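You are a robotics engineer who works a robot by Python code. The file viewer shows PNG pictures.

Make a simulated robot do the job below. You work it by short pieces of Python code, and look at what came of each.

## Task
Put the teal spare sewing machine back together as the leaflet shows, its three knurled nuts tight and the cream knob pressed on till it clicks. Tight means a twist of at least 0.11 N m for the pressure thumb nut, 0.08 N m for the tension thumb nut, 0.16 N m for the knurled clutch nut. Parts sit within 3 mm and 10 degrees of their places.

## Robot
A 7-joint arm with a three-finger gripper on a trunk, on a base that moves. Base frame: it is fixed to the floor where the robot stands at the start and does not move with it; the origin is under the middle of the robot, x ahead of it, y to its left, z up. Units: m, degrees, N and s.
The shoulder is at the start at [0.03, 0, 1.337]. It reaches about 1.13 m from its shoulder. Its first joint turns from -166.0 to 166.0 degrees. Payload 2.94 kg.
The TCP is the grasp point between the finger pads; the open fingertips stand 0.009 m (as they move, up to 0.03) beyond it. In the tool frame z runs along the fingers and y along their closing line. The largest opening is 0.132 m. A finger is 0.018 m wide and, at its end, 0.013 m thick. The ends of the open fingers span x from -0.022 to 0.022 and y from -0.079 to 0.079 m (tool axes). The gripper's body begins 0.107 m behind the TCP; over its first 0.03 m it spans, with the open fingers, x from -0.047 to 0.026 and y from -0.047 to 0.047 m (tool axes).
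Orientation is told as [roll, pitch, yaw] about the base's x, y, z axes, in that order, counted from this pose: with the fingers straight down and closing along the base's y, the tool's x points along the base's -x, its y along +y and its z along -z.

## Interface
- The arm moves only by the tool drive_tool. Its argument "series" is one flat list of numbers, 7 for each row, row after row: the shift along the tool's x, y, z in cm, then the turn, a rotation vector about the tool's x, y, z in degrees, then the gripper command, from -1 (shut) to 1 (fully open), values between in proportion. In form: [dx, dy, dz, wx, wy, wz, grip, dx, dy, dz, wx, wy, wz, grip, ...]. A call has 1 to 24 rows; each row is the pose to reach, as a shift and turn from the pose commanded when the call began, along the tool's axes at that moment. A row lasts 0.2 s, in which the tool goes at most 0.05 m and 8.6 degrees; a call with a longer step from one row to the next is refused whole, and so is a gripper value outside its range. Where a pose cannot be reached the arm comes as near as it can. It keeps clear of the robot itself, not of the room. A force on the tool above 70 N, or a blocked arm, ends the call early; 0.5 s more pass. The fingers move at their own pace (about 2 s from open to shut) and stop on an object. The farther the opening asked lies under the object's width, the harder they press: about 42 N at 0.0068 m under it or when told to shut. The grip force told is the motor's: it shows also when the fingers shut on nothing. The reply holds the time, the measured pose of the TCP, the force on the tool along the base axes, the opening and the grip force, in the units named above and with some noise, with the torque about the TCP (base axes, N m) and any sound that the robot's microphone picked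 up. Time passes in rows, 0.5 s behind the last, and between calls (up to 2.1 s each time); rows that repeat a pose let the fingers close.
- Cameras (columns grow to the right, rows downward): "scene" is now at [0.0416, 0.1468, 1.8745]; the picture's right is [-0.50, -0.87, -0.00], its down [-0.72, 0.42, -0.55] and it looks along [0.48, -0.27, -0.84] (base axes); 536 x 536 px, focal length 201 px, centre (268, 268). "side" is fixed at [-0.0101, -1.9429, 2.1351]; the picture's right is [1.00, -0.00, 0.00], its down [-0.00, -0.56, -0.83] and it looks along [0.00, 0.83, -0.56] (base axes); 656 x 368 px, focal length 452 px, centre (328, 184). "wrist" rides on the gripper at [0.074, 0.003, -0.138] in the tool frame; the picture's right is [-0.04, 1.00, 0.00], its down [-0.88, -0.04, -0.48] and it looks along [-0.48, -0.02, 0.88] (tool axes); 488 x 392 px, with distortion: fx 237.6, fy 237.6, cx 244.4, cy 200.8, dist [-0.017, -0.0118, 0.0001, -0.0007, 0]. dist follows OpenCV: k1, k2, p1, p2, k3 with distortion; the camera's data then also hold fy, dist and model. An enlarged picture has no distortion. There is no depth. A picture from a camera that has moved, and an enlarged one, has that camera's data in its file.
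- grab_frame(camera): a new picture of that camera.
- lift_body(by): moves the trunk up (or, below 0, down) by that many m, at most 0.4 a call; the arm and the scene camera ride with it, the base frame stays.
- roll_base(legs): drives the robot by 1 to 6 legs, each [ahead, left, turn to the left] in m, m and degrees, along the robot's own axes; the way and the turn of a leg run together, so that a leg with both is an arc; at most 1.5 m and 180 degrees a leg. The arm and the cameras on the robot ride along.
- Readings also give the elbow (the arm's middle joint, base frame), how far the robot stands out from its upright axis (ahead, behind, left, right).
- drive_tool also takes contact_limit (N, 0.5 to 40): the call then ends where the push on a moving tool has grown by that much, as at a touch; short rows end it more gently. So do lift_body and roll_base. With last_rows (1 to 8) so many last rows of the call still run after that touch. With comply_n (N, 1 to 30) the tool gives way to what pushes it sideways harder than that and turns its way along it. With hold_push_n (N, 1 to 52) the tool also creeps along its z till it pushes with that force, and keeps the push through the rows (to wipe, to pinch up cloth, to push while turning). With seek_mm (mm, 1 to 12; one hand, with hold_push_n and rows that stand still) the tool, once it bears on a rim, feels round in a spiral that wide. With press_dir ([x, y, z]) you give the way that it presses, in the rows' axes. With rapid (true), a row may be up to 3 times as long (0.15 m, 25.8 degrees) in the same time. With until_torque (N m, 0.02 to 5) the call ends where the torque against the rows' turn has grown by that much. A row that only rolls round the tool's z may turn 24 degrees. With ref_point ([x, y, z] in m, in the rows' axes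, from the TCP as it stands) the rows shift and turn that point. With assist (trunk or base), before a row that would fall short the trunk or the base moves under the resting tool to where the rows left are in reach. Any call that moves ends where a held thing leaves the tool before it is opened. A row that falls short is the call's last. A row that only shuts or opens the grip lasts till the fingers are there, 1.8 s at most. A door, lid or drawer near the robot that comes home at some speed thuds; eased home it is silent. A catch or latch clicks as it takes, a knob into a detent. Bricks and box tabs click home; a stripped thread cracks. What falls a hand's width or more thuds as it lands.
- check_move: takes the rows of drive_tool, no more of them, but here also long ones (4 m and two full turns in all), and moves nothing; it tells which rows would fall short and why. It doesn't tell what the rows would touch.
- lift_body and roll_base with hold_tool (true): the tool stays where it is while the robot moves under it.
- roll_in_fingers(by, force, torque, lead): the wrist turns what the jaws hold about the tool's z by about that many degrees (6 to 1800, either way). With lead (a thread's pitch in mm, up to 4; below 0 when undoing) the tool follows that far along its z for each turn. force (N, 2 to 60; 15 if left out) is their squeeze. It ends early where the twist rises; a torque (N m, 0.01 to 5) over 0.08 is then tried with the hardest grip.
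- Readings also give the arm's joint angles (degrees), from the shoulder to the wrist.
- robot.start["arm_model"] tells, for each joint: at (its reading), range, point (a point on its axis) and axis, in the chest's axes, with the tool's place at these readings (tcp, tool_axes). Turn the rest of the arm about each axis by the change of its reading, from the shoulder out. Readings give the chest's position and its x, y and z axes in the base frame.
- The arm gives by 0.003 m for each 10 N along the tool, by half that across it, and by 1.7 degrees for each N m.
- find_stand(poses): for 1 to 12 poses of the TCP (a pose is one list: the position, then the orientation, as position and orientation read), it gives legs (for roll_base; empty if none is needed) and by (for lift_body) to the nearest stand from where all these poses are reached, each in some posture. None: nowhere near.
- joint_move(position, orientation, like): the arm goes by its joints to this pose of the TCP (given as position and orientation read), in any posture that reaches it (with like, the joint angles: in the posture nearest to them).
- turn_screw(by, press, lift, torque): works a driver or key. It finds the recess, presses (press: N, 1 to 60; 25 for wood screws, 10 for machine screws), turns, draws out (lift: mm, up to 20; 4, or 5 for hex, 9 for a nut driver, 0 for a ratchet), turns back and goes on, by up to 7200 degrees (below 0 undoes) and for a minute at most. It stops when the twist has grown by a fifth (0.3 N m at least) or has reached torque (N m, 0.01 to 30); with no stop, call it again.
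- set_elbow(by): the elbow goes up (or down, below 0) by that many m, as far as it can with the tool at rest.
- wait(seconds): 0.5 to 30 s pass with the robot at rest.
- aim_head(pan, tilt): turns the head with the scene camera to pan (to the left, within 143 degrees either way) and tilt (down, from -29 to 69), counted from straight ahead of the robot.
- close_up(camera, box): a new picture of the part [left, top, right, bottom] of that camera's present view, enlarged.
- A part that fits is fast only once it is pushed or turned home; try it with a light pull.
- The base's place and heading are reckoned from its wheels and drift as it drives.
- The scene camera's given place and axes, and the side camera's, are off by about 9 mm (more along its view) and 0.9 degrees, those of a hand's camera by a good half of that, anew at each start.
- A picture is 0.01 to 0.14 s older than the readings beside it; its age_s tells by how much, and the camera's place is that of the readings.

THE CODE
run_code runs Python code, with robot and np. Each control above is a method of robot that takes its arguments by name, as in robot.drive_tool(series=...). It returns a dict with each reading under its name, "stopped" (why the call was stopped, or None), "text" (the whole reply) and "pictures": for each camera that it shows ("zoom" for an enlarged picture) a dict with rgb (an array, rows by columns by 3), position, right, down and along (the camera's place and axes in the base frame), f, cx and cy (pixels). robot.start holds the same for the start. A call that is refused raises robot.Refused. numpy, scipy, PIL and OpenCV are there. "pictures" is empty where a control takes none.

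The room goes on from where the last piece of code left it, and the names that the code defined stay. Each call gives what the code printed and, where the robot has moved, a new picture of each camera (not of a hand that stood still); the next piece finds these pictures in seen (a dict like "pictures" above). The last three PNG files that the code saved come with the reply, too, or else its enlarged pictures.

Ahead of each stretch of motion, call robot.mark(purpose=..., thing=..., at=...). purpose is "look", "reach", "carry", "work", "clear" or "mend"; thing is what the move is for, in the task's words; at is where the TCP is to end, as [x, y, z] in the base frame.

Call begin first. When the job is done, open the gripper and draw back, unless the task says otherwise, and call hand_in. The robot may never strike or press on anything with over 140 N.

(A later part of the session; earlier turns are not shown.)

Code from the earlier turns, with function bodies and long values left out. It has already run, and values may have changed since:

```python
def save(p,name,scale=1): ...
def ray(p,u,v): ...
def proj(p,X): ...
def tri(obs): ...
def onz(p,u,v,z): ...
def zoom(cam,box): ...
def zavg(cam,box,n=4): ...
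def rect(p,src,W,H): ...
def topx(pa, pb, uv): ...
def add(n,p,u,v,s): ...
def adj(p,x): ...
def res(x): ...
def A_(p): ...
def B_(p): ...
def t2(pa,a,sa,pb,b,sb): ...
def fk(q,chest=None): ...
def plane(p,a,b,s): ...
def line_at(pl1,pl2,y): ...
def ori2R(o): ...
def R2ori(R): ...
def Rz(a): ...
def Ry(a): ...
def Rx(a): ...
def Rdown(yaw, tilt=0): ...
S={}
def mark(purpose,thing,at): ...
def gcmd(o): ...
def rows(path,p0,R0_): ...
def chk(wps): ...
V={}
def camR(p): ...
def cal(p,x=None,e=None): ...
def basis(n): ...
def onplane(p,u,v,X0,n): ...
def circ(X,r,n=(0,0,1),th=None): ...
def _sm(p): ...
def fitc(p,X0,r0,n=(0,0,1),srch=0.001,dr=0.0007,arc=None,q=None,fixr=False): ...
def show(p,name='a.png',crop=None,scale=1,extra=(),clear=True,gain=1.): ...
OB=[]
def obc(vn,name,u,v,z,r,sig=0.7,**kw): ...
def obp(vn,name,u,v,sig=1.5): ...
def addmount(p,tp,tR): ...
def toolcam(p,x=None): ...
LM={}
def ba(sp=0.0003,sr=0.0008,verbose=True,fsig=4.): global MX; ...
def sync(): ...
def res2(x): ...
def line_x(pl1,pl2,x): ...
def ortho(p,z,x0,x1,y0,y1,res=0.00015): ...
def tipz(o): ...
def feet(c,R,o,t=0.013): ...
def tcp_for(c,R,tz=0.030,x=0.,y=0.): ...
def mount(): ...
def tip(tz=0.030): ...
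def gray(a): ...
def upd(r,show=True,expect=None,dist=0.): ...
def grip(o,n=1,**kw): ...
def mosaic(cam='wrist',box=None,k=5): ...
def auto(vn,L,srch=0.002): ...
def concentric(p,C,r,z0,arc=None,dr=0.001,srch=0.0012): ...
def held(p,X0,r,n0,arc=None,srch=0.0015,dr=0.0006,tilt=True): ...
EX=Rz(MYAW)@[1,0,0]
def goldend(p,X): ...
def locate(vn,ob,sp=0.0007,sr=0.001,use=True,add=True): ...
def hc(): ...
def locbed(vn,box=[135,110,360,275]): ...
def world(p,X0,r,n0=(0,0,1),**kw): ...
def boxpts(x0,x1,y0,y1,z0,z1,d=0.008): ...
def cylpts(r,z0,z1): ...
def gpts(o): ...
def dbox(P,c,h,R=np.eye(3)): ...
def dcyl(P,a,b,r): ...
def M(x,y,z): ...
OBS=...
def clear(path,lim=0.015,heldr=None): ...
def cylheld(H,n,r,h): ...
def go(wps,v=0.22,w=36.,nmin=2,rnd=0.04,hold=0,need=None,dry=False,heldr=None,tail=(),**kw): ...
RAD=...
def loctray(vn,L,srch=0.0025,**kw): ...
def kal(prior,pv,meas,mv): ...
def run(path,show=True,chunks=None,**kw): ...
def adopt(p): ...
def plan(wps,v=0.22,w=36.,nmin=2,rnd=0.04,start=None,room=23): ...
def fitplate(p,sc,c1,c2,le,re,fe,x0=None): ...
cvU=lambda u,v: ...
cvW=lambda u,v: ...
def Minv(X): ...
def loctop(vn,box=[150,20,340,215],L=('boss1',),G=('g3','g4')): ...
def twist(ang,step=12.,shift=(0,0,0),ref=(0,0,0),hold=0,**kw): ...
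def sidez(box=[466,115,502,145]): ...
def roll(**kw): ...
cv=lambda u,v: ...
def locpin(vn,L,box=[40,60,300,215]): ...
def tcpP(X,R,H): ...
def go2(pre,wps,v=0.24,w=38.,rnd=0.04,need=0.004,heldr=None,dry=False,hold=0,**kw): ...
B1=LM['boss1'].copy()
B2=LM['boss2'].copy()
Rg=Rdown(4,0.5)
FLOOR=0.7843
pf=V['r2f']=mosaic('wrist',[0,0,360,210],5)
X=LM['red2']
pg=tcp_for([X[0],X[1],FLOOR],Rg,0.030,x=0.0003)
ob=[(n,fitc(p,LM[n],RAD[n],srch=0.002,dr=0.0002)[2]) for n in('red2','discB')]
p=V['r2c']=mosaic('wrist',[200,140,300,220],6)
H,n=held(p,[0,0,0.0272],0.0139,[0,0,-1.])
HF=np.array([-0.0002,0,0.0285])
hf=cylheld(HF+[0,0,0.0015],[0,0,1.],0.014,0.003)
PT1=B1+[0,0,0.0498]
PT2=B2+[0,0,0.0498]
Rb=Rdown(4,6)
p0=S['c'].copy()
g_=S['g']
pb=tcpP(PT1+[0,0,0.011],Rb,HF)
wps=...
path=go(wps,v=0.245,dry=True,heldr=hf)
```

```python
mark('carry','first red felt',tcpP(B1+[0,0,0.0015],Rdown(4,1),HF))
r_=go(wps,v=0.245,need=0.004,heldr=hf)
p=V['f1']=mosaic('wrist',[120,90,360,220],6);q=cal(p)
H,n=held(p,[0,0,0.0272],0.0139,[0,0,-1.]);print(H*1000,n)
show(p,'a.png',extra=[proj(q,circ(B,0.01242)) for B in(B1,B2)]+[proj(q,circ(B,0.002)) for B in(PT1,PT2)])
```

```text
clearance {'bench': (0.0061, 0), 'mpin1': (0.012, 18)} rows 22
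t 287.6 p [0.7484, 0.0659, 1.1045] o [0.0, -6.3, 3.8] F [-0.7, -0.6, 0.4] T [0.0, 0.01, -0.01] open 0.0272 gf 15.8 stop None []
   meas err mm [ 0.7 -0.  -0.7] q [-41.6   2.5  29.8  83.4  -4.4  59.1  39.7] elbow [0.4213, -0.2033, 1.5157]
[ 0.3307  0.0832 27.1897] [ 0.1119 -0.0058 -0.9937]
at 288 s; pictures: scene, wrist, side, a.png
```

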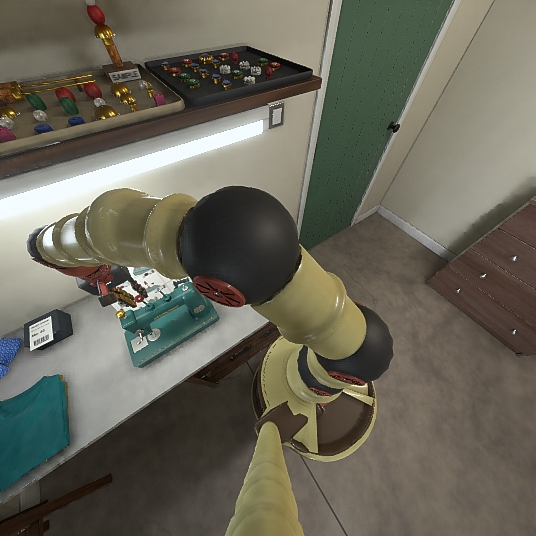

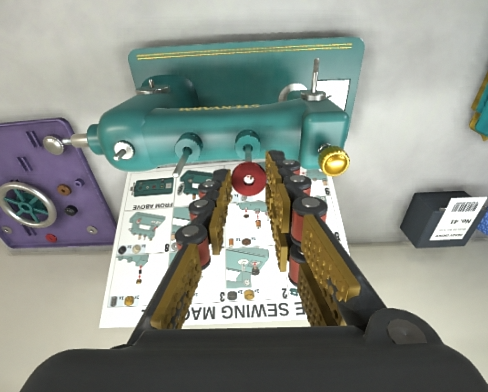

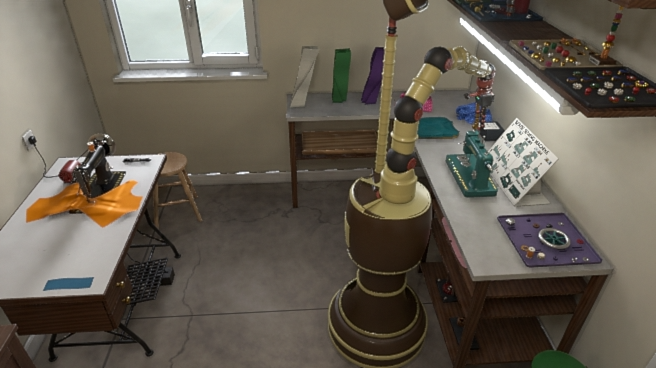

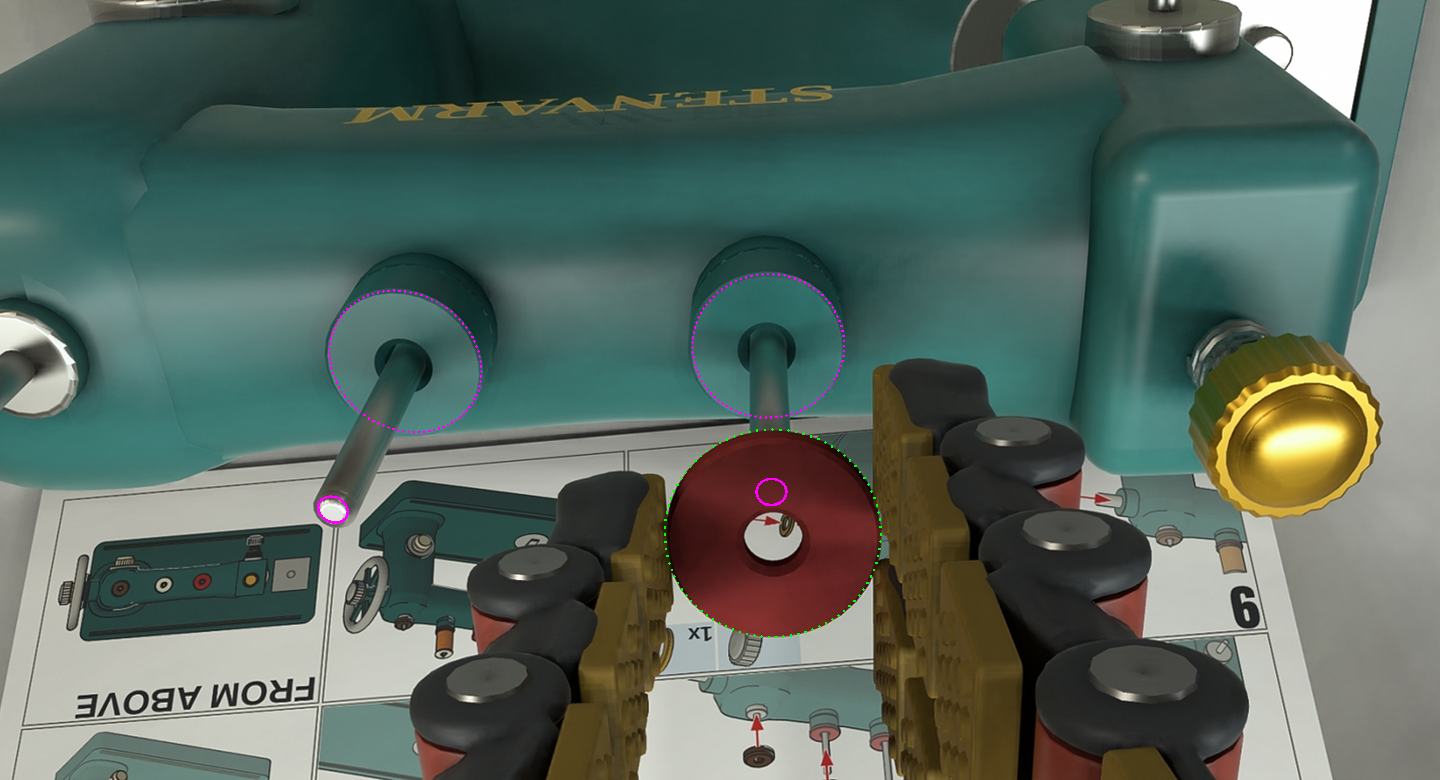

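```python
p=V['f1']=mosaic('wrist',[30,35,380,200],6);q=cal(p)
for n in('boss1','boss2'):
    X,rr,uv=fitc(p,LM[n],0.00475,srch=0.001,dr=0.0002,arc=[(150,390)] );print(n,(X-LM[n])*1000,rr*2000);OB.append(('f1',n,uv[0],uv[1],0.6))
obp('f1','g1r',*goldend(p,LM['g1r']),sig=50) if False else None
for n in('g1','g2'):
    uv=goldend(p,LM[n]);obp('f1',n,uv[0],uv[1],1.0);print(n,uv,proj(q,LM[n]))
show(p,'a.png',crop=[0,50,1100,900],extra=[proj(q,LM[k]) for k in('wpin','kshaft')],clear=False,scale=1.3)
show(p,'b.png',crop=[1400,0,2100,600],extra=[proj(q,LM[k]) for k in('tstud',)],scale=2)
```

```text
boss1 [ 0.2701 -0.3299  0.    ] 9.540333333333333
boss2 [ 0.2701 -0.455   0.    ] 9.540333333333333
g1 [1944.7172   38.9004] [1947.8734   37.6772]
g2 [1941.2139   58.5024] [1944.3553   57.3129]
at 288 s; pictures: a.png, b.png
```

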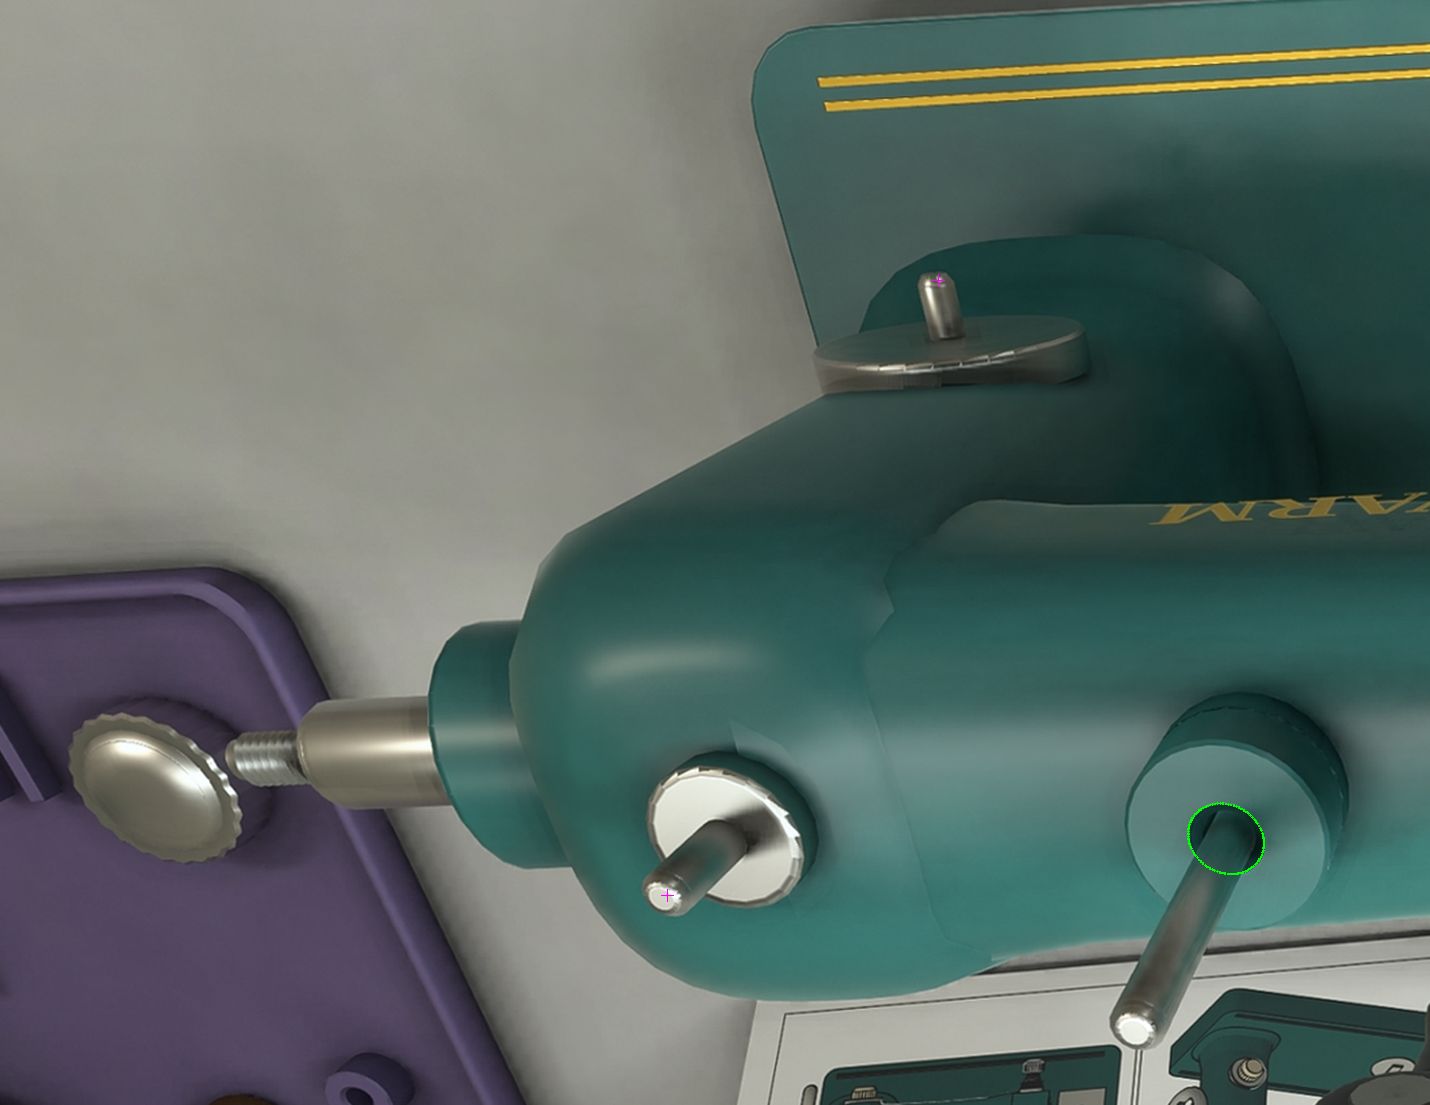

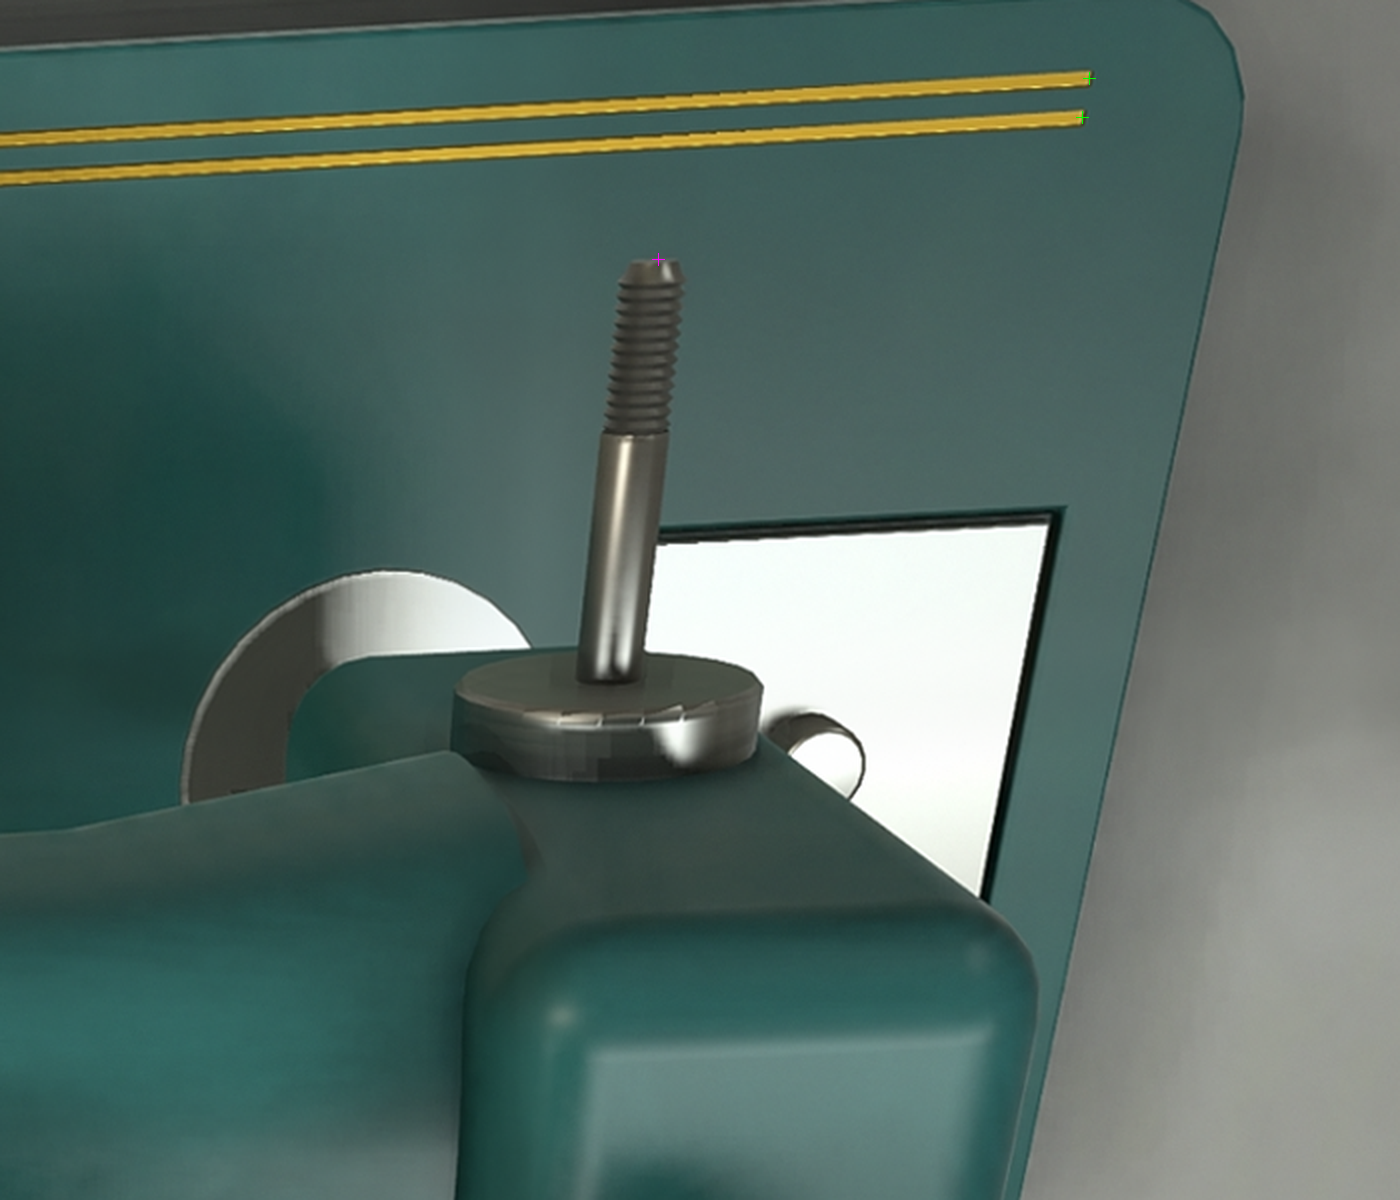

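```python
obp('f1','tstud',1727.3,129.8,1.0);obp('f1','kshaft',719.9,262.5,1.5);obp('f1','wpin',509.9,739.1,1.0);obp('f1','g1r',629.9,113,1.5);obp('f1','g2r',635.3,132.2,1.5)
s=ba(sp=0.0007,sr=0.0012,verbose=False);p=V['f1'];print(p['e'][:3]*1000,np.degrees(p['e'][3:]))
for n in('boss1','boss2','wpin','tstud','kshaft','g1','g1r','red1'):print(n,LM[n].round(4),Minv(LM[n]).round(2))
adopt(p)
B1=LM['boss1'].copy();B2=LM['boss2'].copy();PT1=B1+[0,0,0.0498];PT2=B2+[0,0,0.0498]
print('felt-pin',(S['p']+S['R']@HF-PT1)*1000)
R4=Rdown(4,5);R1=Rdown(4,1)
wps=[(tcpP(PT1+[0,0,0.004],R4,HF),R4),(tcpP(PT1-[0,0,0.008],R4,HF),R4),(tcpP(B1+[0,0,0.012],R1,HF),R1),(tcpP(B1-[0,0,0.001],R1,HF),R1)]
path=go(wps,v=0.024,rnd=0.003,dry=True)
```

```text
mount mm [-1.64  2.1  -3.64] +- [0.19 0.36 0.53] deg [-0.236 -0.493 -0.229] +- [0.047 0.039 0.041] cost 101.6 n 510
tips {'A': (0.1323, np.float64(0.0082)), 'B': (0.05, np.float64(0.0298)), 'C': (0.0418, np.float64(0.0297))}
[-0.131   0.2522 -0.1067] [0.0522 0.0019 0.0288]
boss1 [0.7504 0.0663 1.0165] [  -0.  -138.1 1016.5]
boss2 [0.7545 0.0065 1.0165] [   0.  -198.1 1016.5]
wpin [ 0.759  -0.061   1.0274] [  -0.1 -265.7 1027.4]
tstud [0.6758 0.1369 0.9515] [-69.6 -62.6 951.5]
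kshaft [ 0.71   -0.0636  0.887 ] [ -49.1 -264.9  887. ]
g1 [0.6635 0.2206 0.8201] [-76.2  21.8 820.1]
g1r [ 0.6863 -0.1031  0.82  ] [ -75.6 -302.7  820. ]
red1 [ 1.1085 -0.4448  0.7874] [ 322.3 -672.5  787.4]
felt-pin [ 0.7182  0.2835 10.0978]
clearance {'arm': (0.011, 14), 'boss1': (-0.0001, 14), 'mpin1': (0.0106, 6)} rows 15
at 288 s; pictures: none, as the robot has not moved
```

```python
r_=go(wps,v=0.025,rnd=0.003,contact_limit=3)
print('felt-boss',(S['p']+S['R']@HF-B1)*1000)
p=V['f1b']=mosaic('wrist',[120,120,360,250],5);q=cal(p)
show(p,'a.png',extra=[proj(q,circ(B,0.01242)) for B in(B2,)]+[proj(q,circ(B,0.002)) for B in(PT1,PT2)])
```

```text
t 291.0 p [0.7504, 0.066, 1.0471] o [0.1, -0.8, 4.3] F [0.0, -0.5, -0.9] T [0.01, 0.0, -0.03] open 0.0272 gf 15.1 stop stopped in row 14: the force on the tool changed by as much as was asked; the commanded pose now lies on the row's line, as far along as the tool got ["stopped in row 14: the force on the tool changed by as much as was asked; the commanded pose now lies on the row's line, as far along as the tool got"]
   meas err mm [0.3 0.1 3.3] q [-39.9   7.4  31.3  82.2  -0.4  58.1  35.7] elbow [0.4554, -0.1763, 1.4954]
felt-boss [0.1313 0.1153 2.2578]
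at 291 s; pictures: scene, wrist, side, a.png
```

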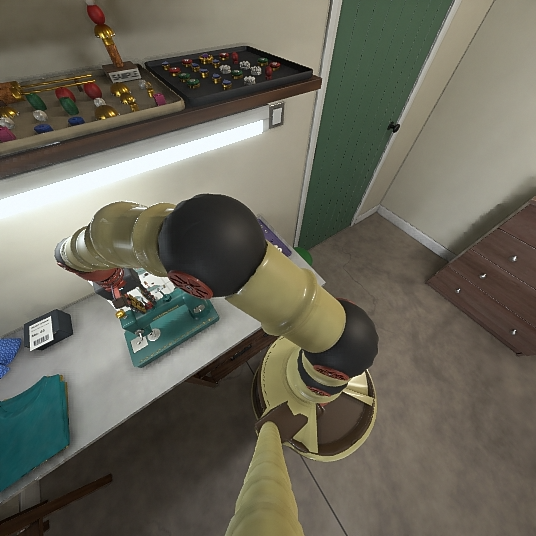

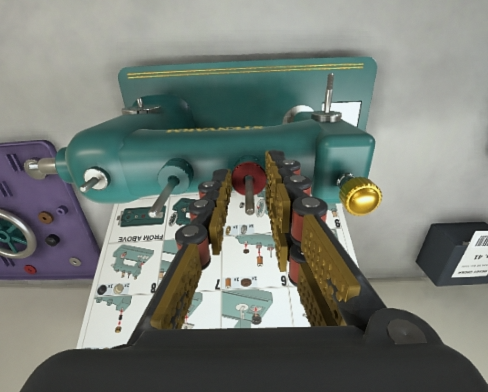

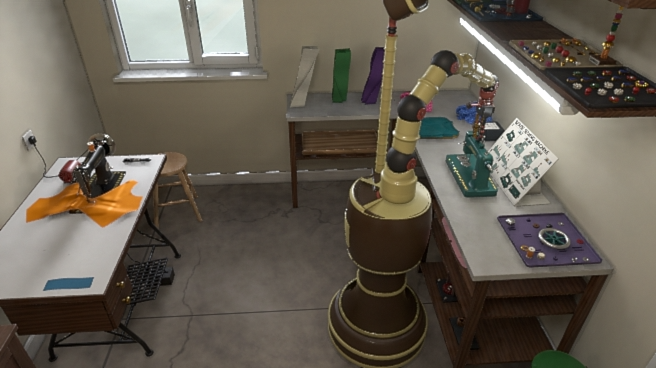

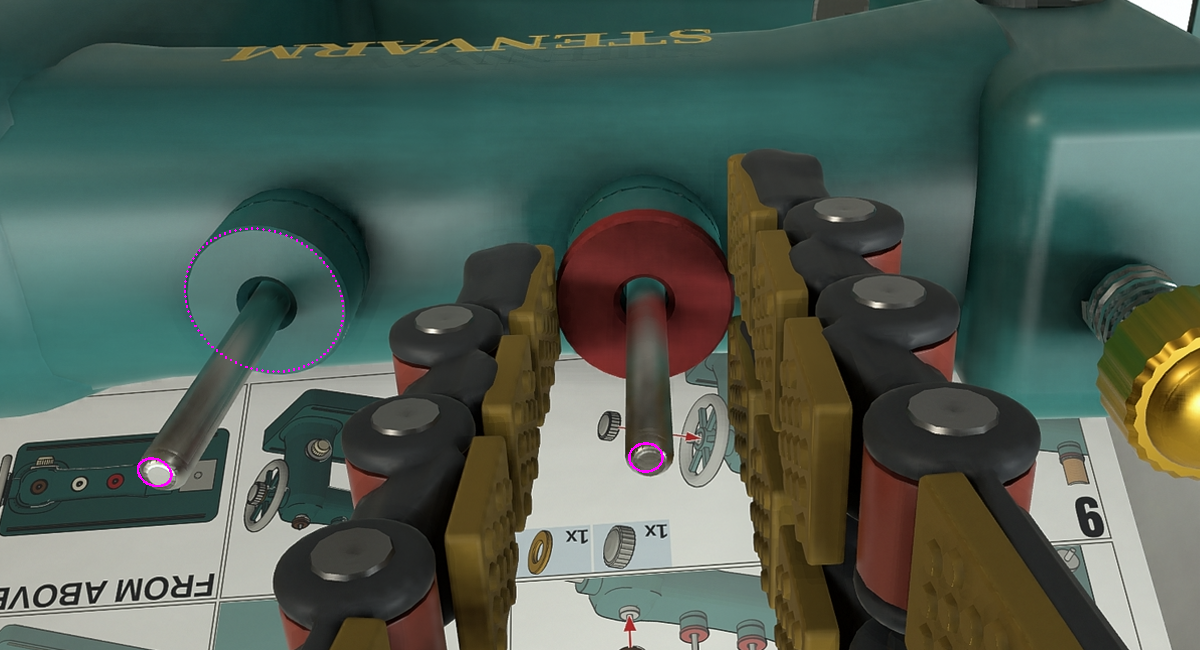

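```python
mark('clear','first red felt',S['p']-EX*0.045+[0,0,0.03])
r_=grip(0.038,1)
pk=V['f1c']=mosaic('wrist',[150,130,330,300],6);show(pk,'b.png')
OBS['felt1']=lambda P:dcyl(P,B1,B1+[0,0,0.003],0.014)
Rg=Rdown(4,1.0);p0=S['c'].copy()
X=LM['red1'];pg=tcp_for([X[0],X[1],FLOOR],Rg,0.030,x=0.0003)
wps=[(p0+[0,0,0.012]-EX*0.008,Rdown(4,2),0.038),(p0-EX*0.055+[0,0,0.03],Rdown(4,5),0.038),(np.array([0.73,-0.18,1.07]),Rdown(4,8),0.038),(pg+[-0.05,0.02,0.085],Rdown(4,3),0.038),(pg+[0,0,0.014],Rg,0.038)]
chk(wps+[(pg,Rg)])
path=go(wps,v=0.245,dry=True,rnd=0.03);clear(path,lim=0.03)
```

```text
t 291.7 p [0.7491, 0.066, 1.0478] o [0.0, -0.8, 4.3] F [0.1, 1.2, 0.3] T [0.0, 0.03, 0.0] open 0.0384 gf 0.0 stop None ['mean force: [-0.29, 0.18, 0.1]']
every row is in reach
clearance {'boss1': (0.0074, 0), 'boss2': (0.0136, 0), 'wall': (0.0127, 23), 'mpin2': (0.014, 0), 'felt1': (0.0053, 0)} rows 24
clearance {'head': (0.0237, 0), 'arm': (0.0176, 0), 'boss1': (0.0074, 0), 'boss2': (0.0136, 0), 'wpin': (0.0271, 6), 'wall': (0.0127, 23), 'bench': (0.016, 23), 'wheel': (0.0184, 19), 'mpin1': (0.0161, 0), 'mnut': (0.019, 1), 'mpin2': (0.014, 0), 'felt1': (0.0053, 0)} rows 24
at 292 s; pictures: scene, wrist, side, b.png
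```

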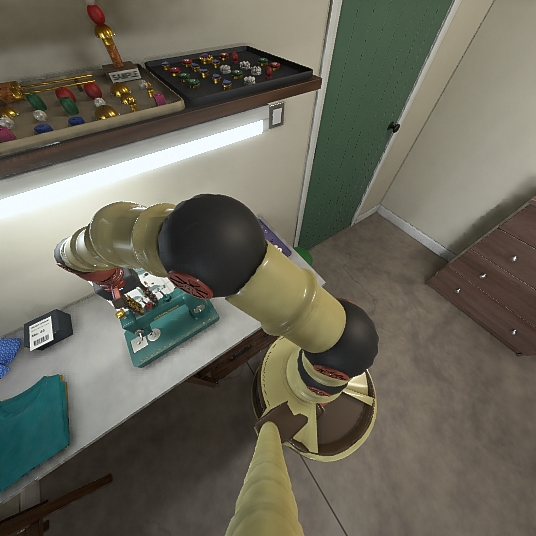

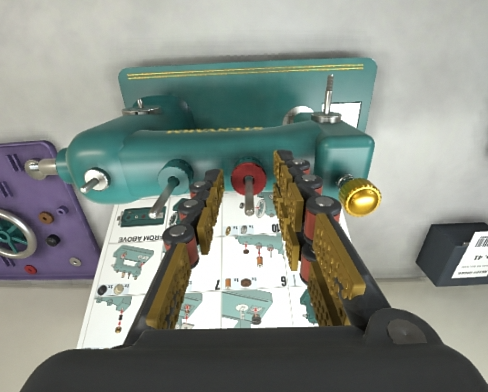

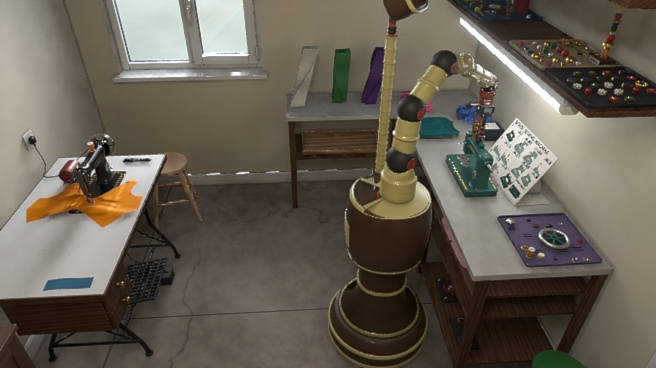

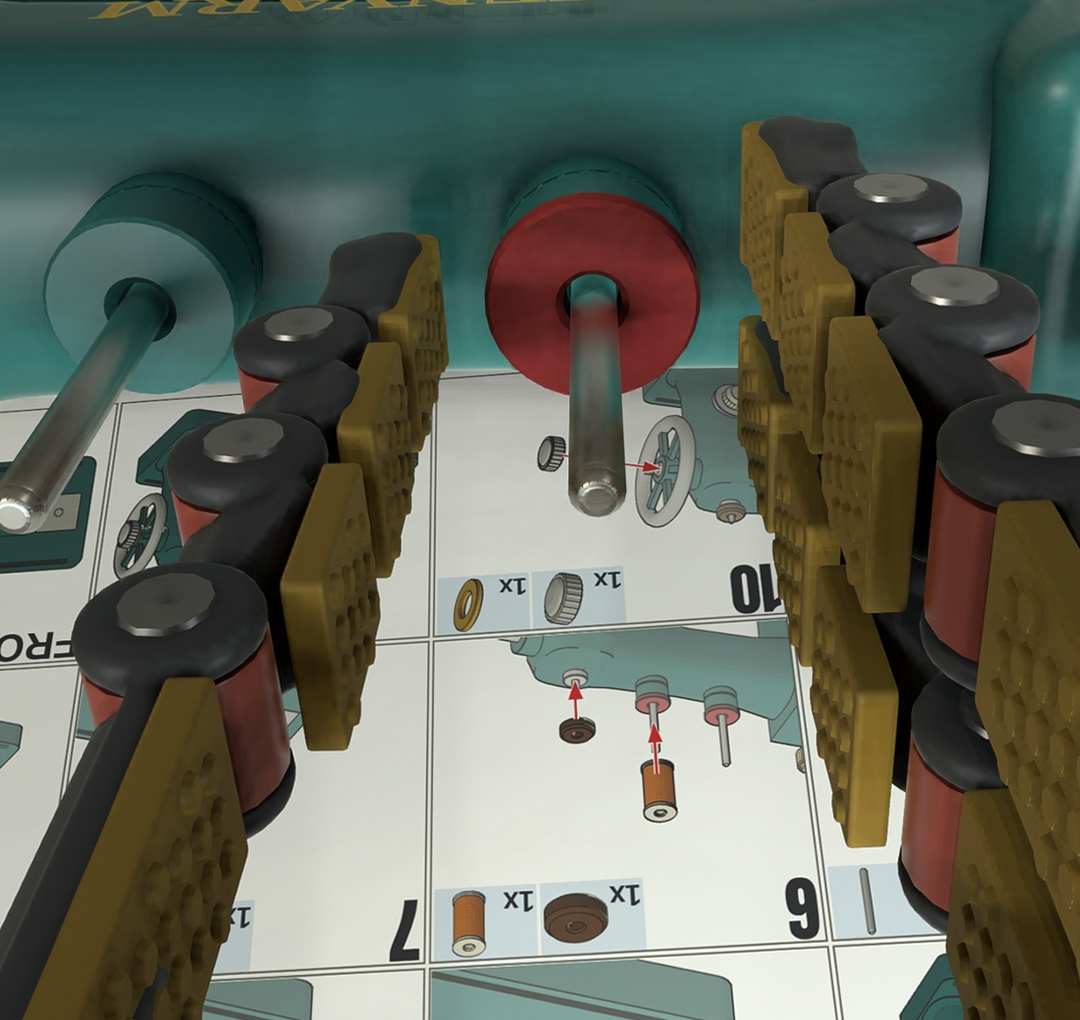

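```python
Rg=Rdown(4,1.5);pg=tcp_for([X[0],X[1],FLOOR],Rg,0.030,x=0.0003)
wps[-1]=(pg+[-0.001,0,0.014],Rg,0.038);wps[-2]=(pg+[-0.05,0.02,0.095],Rdown(4,3),0.038)
mark('reach','second red felt',pg)
r_=go(wps,v=0.245,need=0.003,rnd=0.03)
p=V['r1a']=mosaic('wrist',[60,100,400,260],5);q=cal(p)
ob=[(n,fitc(p,LM[n],RAD[n],srch=0.003,dr=0.0002)[2]) for n in('red1','discB','discA')];locate('r1a',ob,add=False)
show(p,'a.png')
```

```text
clearance {'boss1': (0.0074, 0), 'boss2': (0.0136, 0), 'wall': (0.0149, 23), 'mpin2': (0.014, 0), 'felt1': (0.0053, 0)} rows 24
t 297.5 p [1.1051, -0.4458, 0.8297] o [-0.1, -1.4, 3.8] F [-0.2, 0.0, -0.5] T [0.01, 0.01, -0.01] open 0.0384 gf 0.0 stop None []
   meas err mm [-2.2 -1.   1.3] q [  9.7  58.3  18.2  40.4   0.3  61.2 -13.8] elbow [0.7077, -0.3802, 1.2567]
loc r1a [-0.36  0.52  0.44] [0.01 0.   0.04] {'red1': 0.2, 'discB': 0.2, 'discA': 0.1}
at 298 s; pictures: scene, wrist, side, a.png
```

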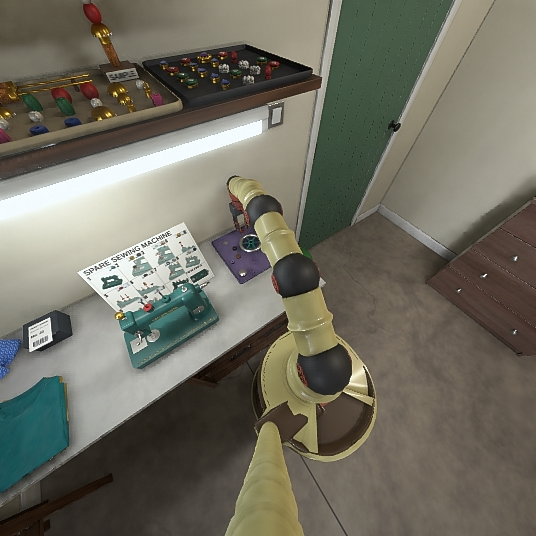

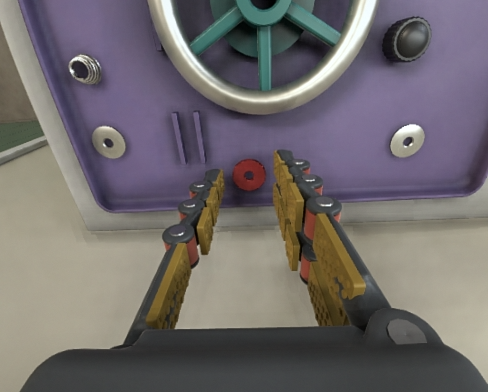

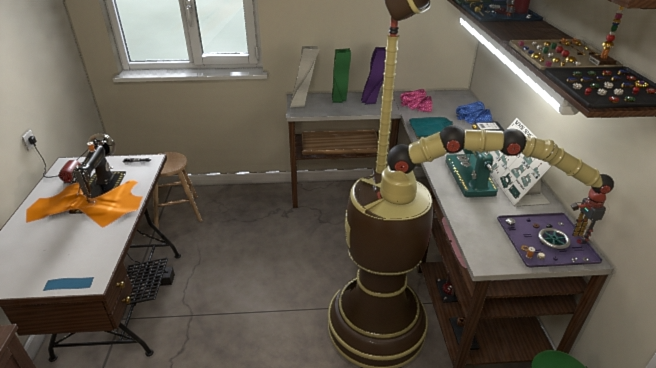

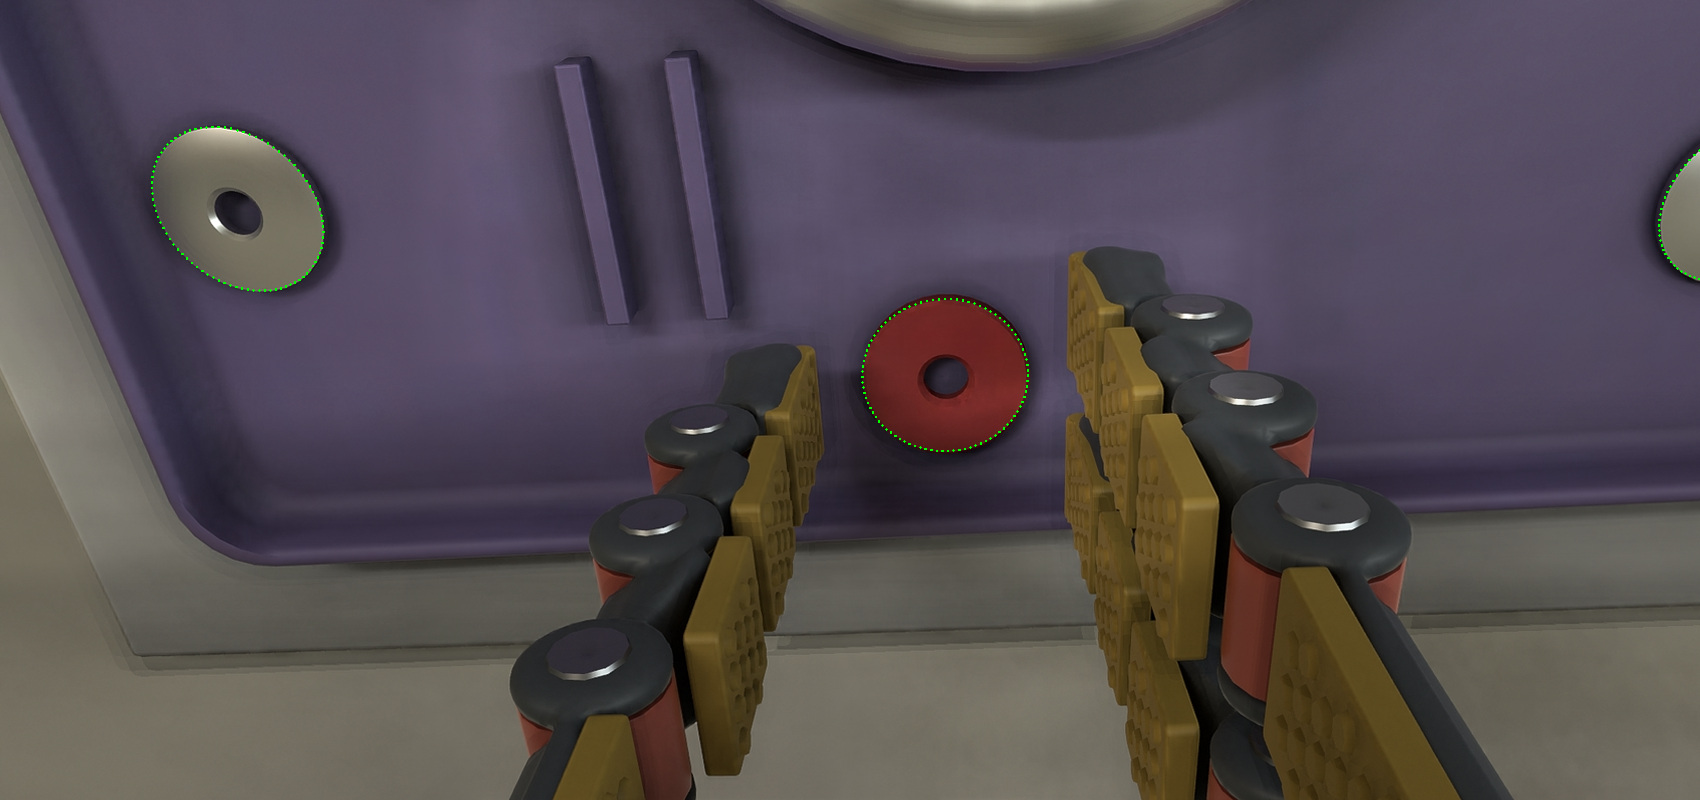

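```python
q=cal(p);print('rail',onz(q,728,318,0.7903),onz(q,700,52,0.7903),'wall',onz(q,900,628,0.7803),'rim',onz(q,900,500,0.79))
pf=V['r1f']=mosaic('wrist',[30,30,140,170],6);show(pf,'b.png',scale=1.3)
X=LM['red1'];Rg=Rdown(4,1.0);pg=tcp_for([X[0],X[1],FLOOR],Rg,0.030,x=0.0)
r_=go([(pg+[0,0,0.004],Rg,0.034),(pg-[0,0,0.003],Rg,0.034)],v=0.016,rnd=0.002,contact_limit=3)
p=V['r1b']=mosaic('wrist',[70,120,300,220],5)
ob=[(n,fitc(p,LM[n],RAD[n],srch=0.002,dr=0.0002)[2]) for n in('red1','discA')];locate('r1b',ob,add=False)
Hh=S['R'].T@(LM['red1']-S['p']);print('felt in tool',Hh*1000, S['p'])
if abs(Hh[2]-0.0272)<0.001 and abs(Hh[0])<0.002:
    r_=grip(0.0238,2)
    p=V['r1c']=mosaic('wrist',[200,140,300,220],6)
    H,n=held(p,[0,0,0.0272],0.0139,[0,0,-1.]);print(H*1000,n)
show(p,'a.png',scale=1.5)
```

```text
rail [ 1.0977 -0.4801  0.7903] [ 1.0573 -0.4817  0.7903] wall [ 1.1653 -0.4517  0.7803] rim [ 1.1308 -0.452   0.79  ]
t 299.5 p [1.1085, -0.4462, 0.8142] o [0.0, -1.1, 3.8] F [-0.7, 0.1, 0.6] T [0.02, 0.02, 0.01] open 0.0347 gf 0.0 stop stopped in row 8: the force on the tool changed by as much as was asked; the commanded pose now lies on the row's line, as far along as the tool got ["stopped in row 8: the force on the tool changed by as much as was asked; the commanded pose now lies on the row's line, as far along as the tool got"]
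   meas err mm [ 0.2 -1.5  3.3] q [  9.7  60.8  17.5  38.8   0.4  61.5 -13.8] elbow [0.717, -0.3788, 1.2393]
loc r1b [-0.37  0.82 -0.08] [-0.01  0.    0.04] {'red1': 0.4, 'discA': 0.3}
felt in tool [-0.1566  0.6726 27.1056] [ 1.1079 -0.4455  0.8145]
t 300.6 p [1.1083, -0.4461, 0.8141] o [0.0, -1.1, 3.9] F [0.3, -0.1, 1.1] T [-0.01, 0.0, 0.01] open 0.0271 gf 15.3 stop None ['mean force: [0.04, 0.07, 0.24]']
[ 0.1225  0.1576 26.7257] [ 0.0716 -0.0214 -0.9972]
at 301 s; pictures: scene, wrist, side, b.png, a.png
```

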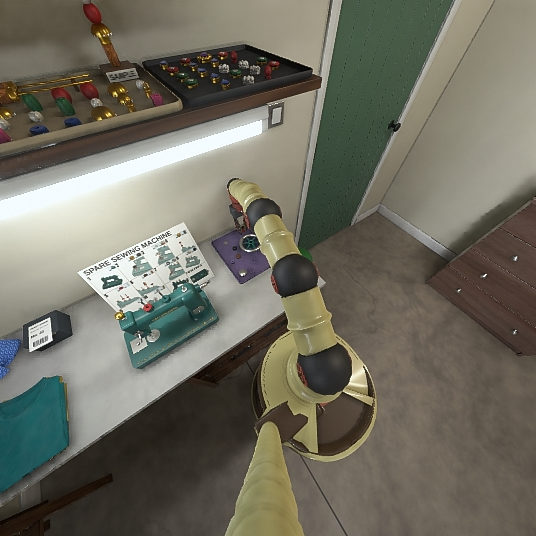

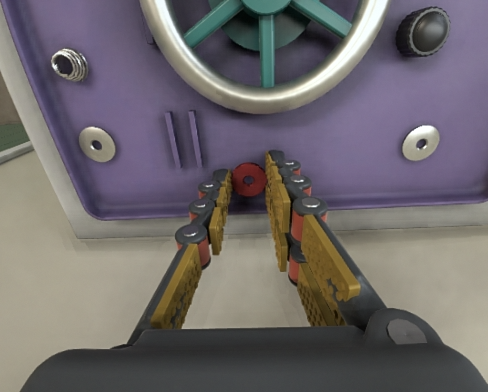

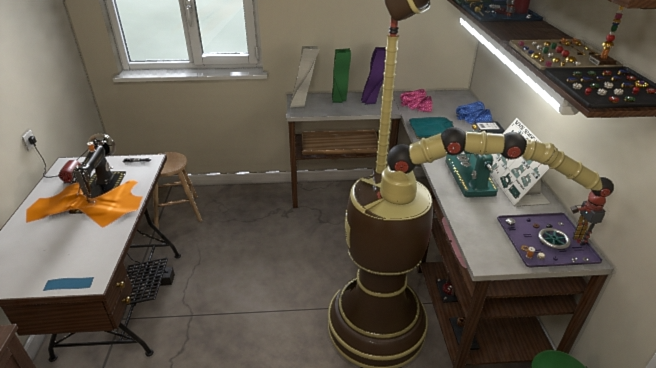

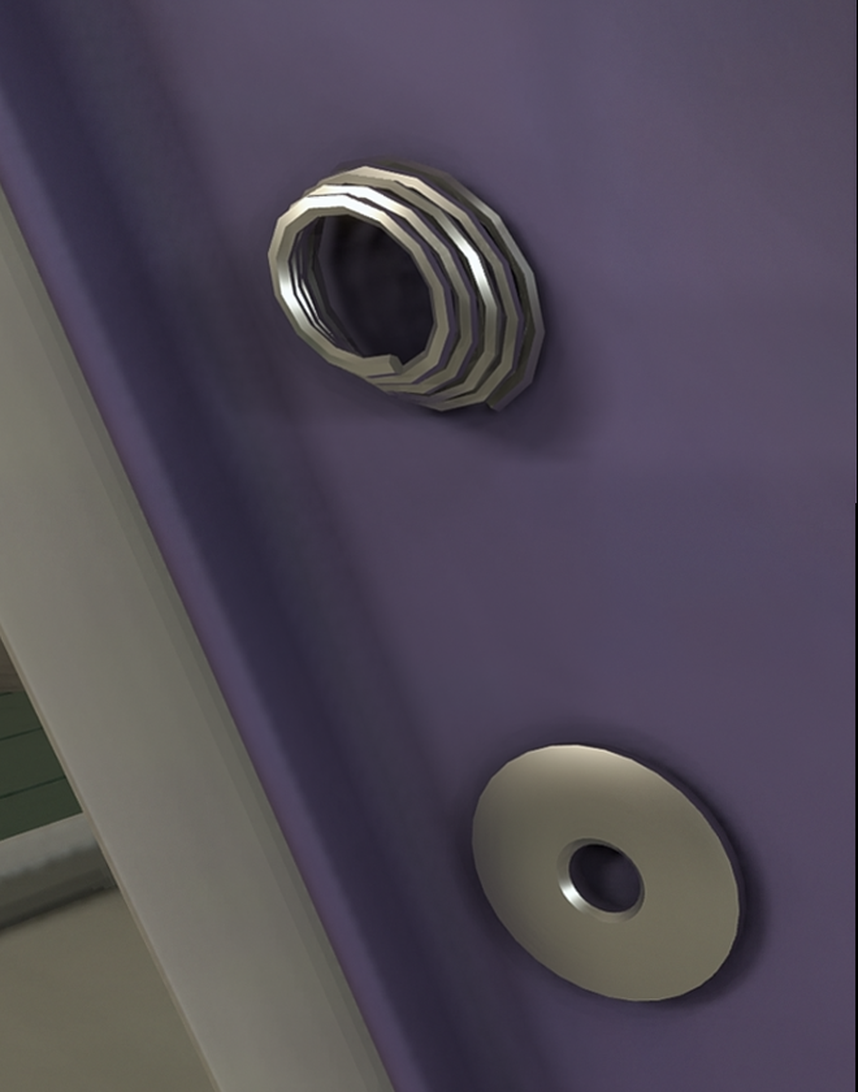

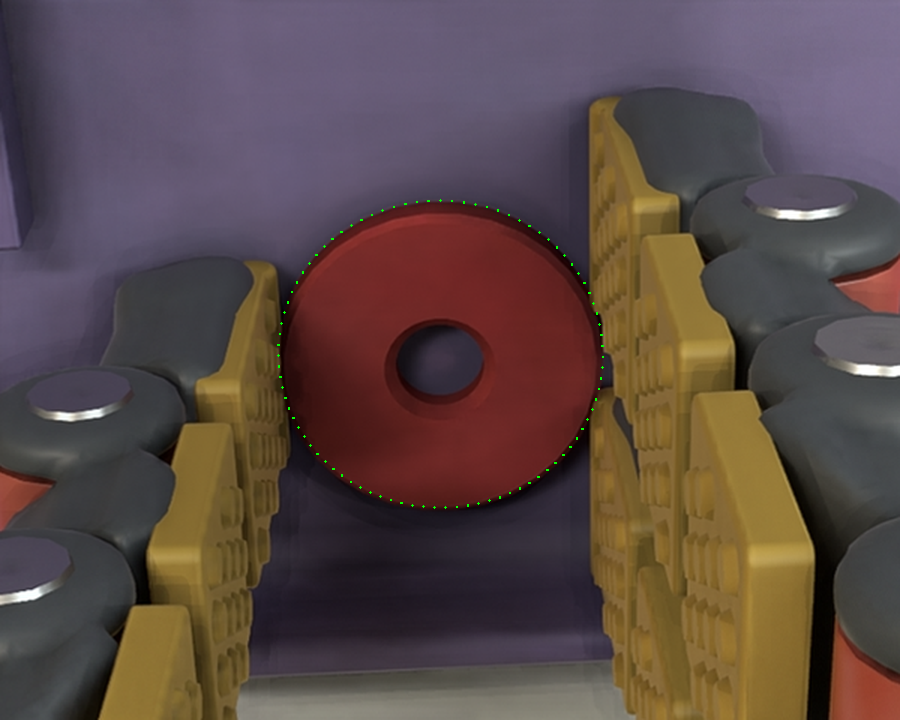

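```python
HF=np.array([-0.0004,0,0.0285])
Rb=Rdown(4,6);p0=S['c'].copy();g_=S['g']
pb=tcpP(PT2+[0,0,0.011],Rb,HF)
wps=[(p0+[-0.008,0,0.07],Rg,g_),(np.array([0.80,-0.27,1.03]),Rdown(4,10),g_),(np.array([0.735,-0.10,1.108]),Rdown(4,9),g_),(pb+[-0.005,-0.03,0.005],Rdown(4,7),g_),(pb,Rb,g_)]
mark('carry','second red felt',tcpP(B2+[0,0,0.0015],Rdown(4,1),HF))
path=go(wps,v=0.245,dry=True,heldr=hf);assert clear(path[3:],lim=0.04,heldr=hf)>0.002
r_=go(wps,v=0.245)
p=V['f2']=mosaic('wrist',[60,60,380,220],6);q=cal(p)
ob=[('boss2',fitc(p,LM['boss2'],0.00475,srch=0.002,dr=0.0001,arc=[(150,390)])[2]),('g1r',goldend(p,LM['g1r']))][:1]
locate('f2',ob,add=False);q=cal(p)
print('felt-pin',(S['p']+S['R']@HF-PT2)*1000)
show(p,'a.png',extra=[proj(q,circ(B,0.01242)) for B in(B2,)]+[proj(q,circ(B,0.002)) for B in(PT1,PT2,LM['wpin'])]+[proj(q,circ(B1+[0,0,0.003],0.0139))],scale=0.8)
```

```text
clearance {'wall': (0.0137, 0), 'bench': (0.0058, 0), 'mpin2': (0.0112, 18)} rows 22
clearance {'lamp': (0.0312, 18), 'wall': (0.0364, 0), 'wheel': (0.0184, 0), 'mpin1': (0.032, 18), 'mpin2': (0.0112, 15)} rows 19
t 306.0 p [0.7513, 0.0064, 1.1061] o [0.1, -6.0, 4.2] F [-0.3, 1.0, 0.2] T [0.02, -0.02, -0.02] open 0.0271 gf 15.5 stop None []
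   meas err mm [-0.5 -0.2  0.7] q [-36.3  -1.6  29.2  89.6  -3.8  57.5  33.9] elbow [0.4078, -0.2299, 1.5285]
code30:12: RuntimeWarning: invalid value encountered in scalar divide
  g=patch(X,a);g=g-np.percentile(g,30);pr=g[:120].mean(0);w=np.clip(pr-0.3*pr.max(),0,None);da=(w@a)/w.sum();X=X+da*EX
code30:13: RuntimeWarning: Mean of empty slice.
  ln=g[:,np.abs(a-da)<0.0004].mean(1);lv=0.5*(np.median(ln[:160])+np.median(ln[-30:]));i=np.where(ln>lv)[0].max();db=b[i]+0.00005*(ln[i]-lv)/(ln[i]-ln[min(i+1,len(ln)-1)]+1e-6)
numpy/_core/_methods.py:136: RuntimeWarning: invalid value encountered in divide
  ret = um.true_divide(
Traceback (most recent call last):
  File "code111", line 9, in <module>
    ob=[('boss2',fitc(p,LM['boss2'],0.00475,srch=0.002,dr=0.0001,arc=[(150,390)])[2]),('g1r',goldend(p,LM['g1r']))][:1]
                                                                                             ~~~~~~~^^^^^^^^^^^^^
  File "code30", line 13, in goldend
    ln=g[:,np.abs(a-da)<0.0004].mean(1);lv=0.5*(np.median(ln[:160])+np.median(ln[-30:]));i=np.where(ln>lv)[0].max();db=b[i]+0.00005*(ln[i]-lv)/(ln[i]-ln[min(i+1,len(ln)-1)]+1e-6)
                                                                                           ~~~~~~~~~~~~~~~~~~~~~~^^
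ValueError: zero-size array to reduction operation maximum which has no identity
at 306 s; pictures: scene, wrist, side, 1228_zoom.png, 1229_zoom.png, 1230_zoom.png
```

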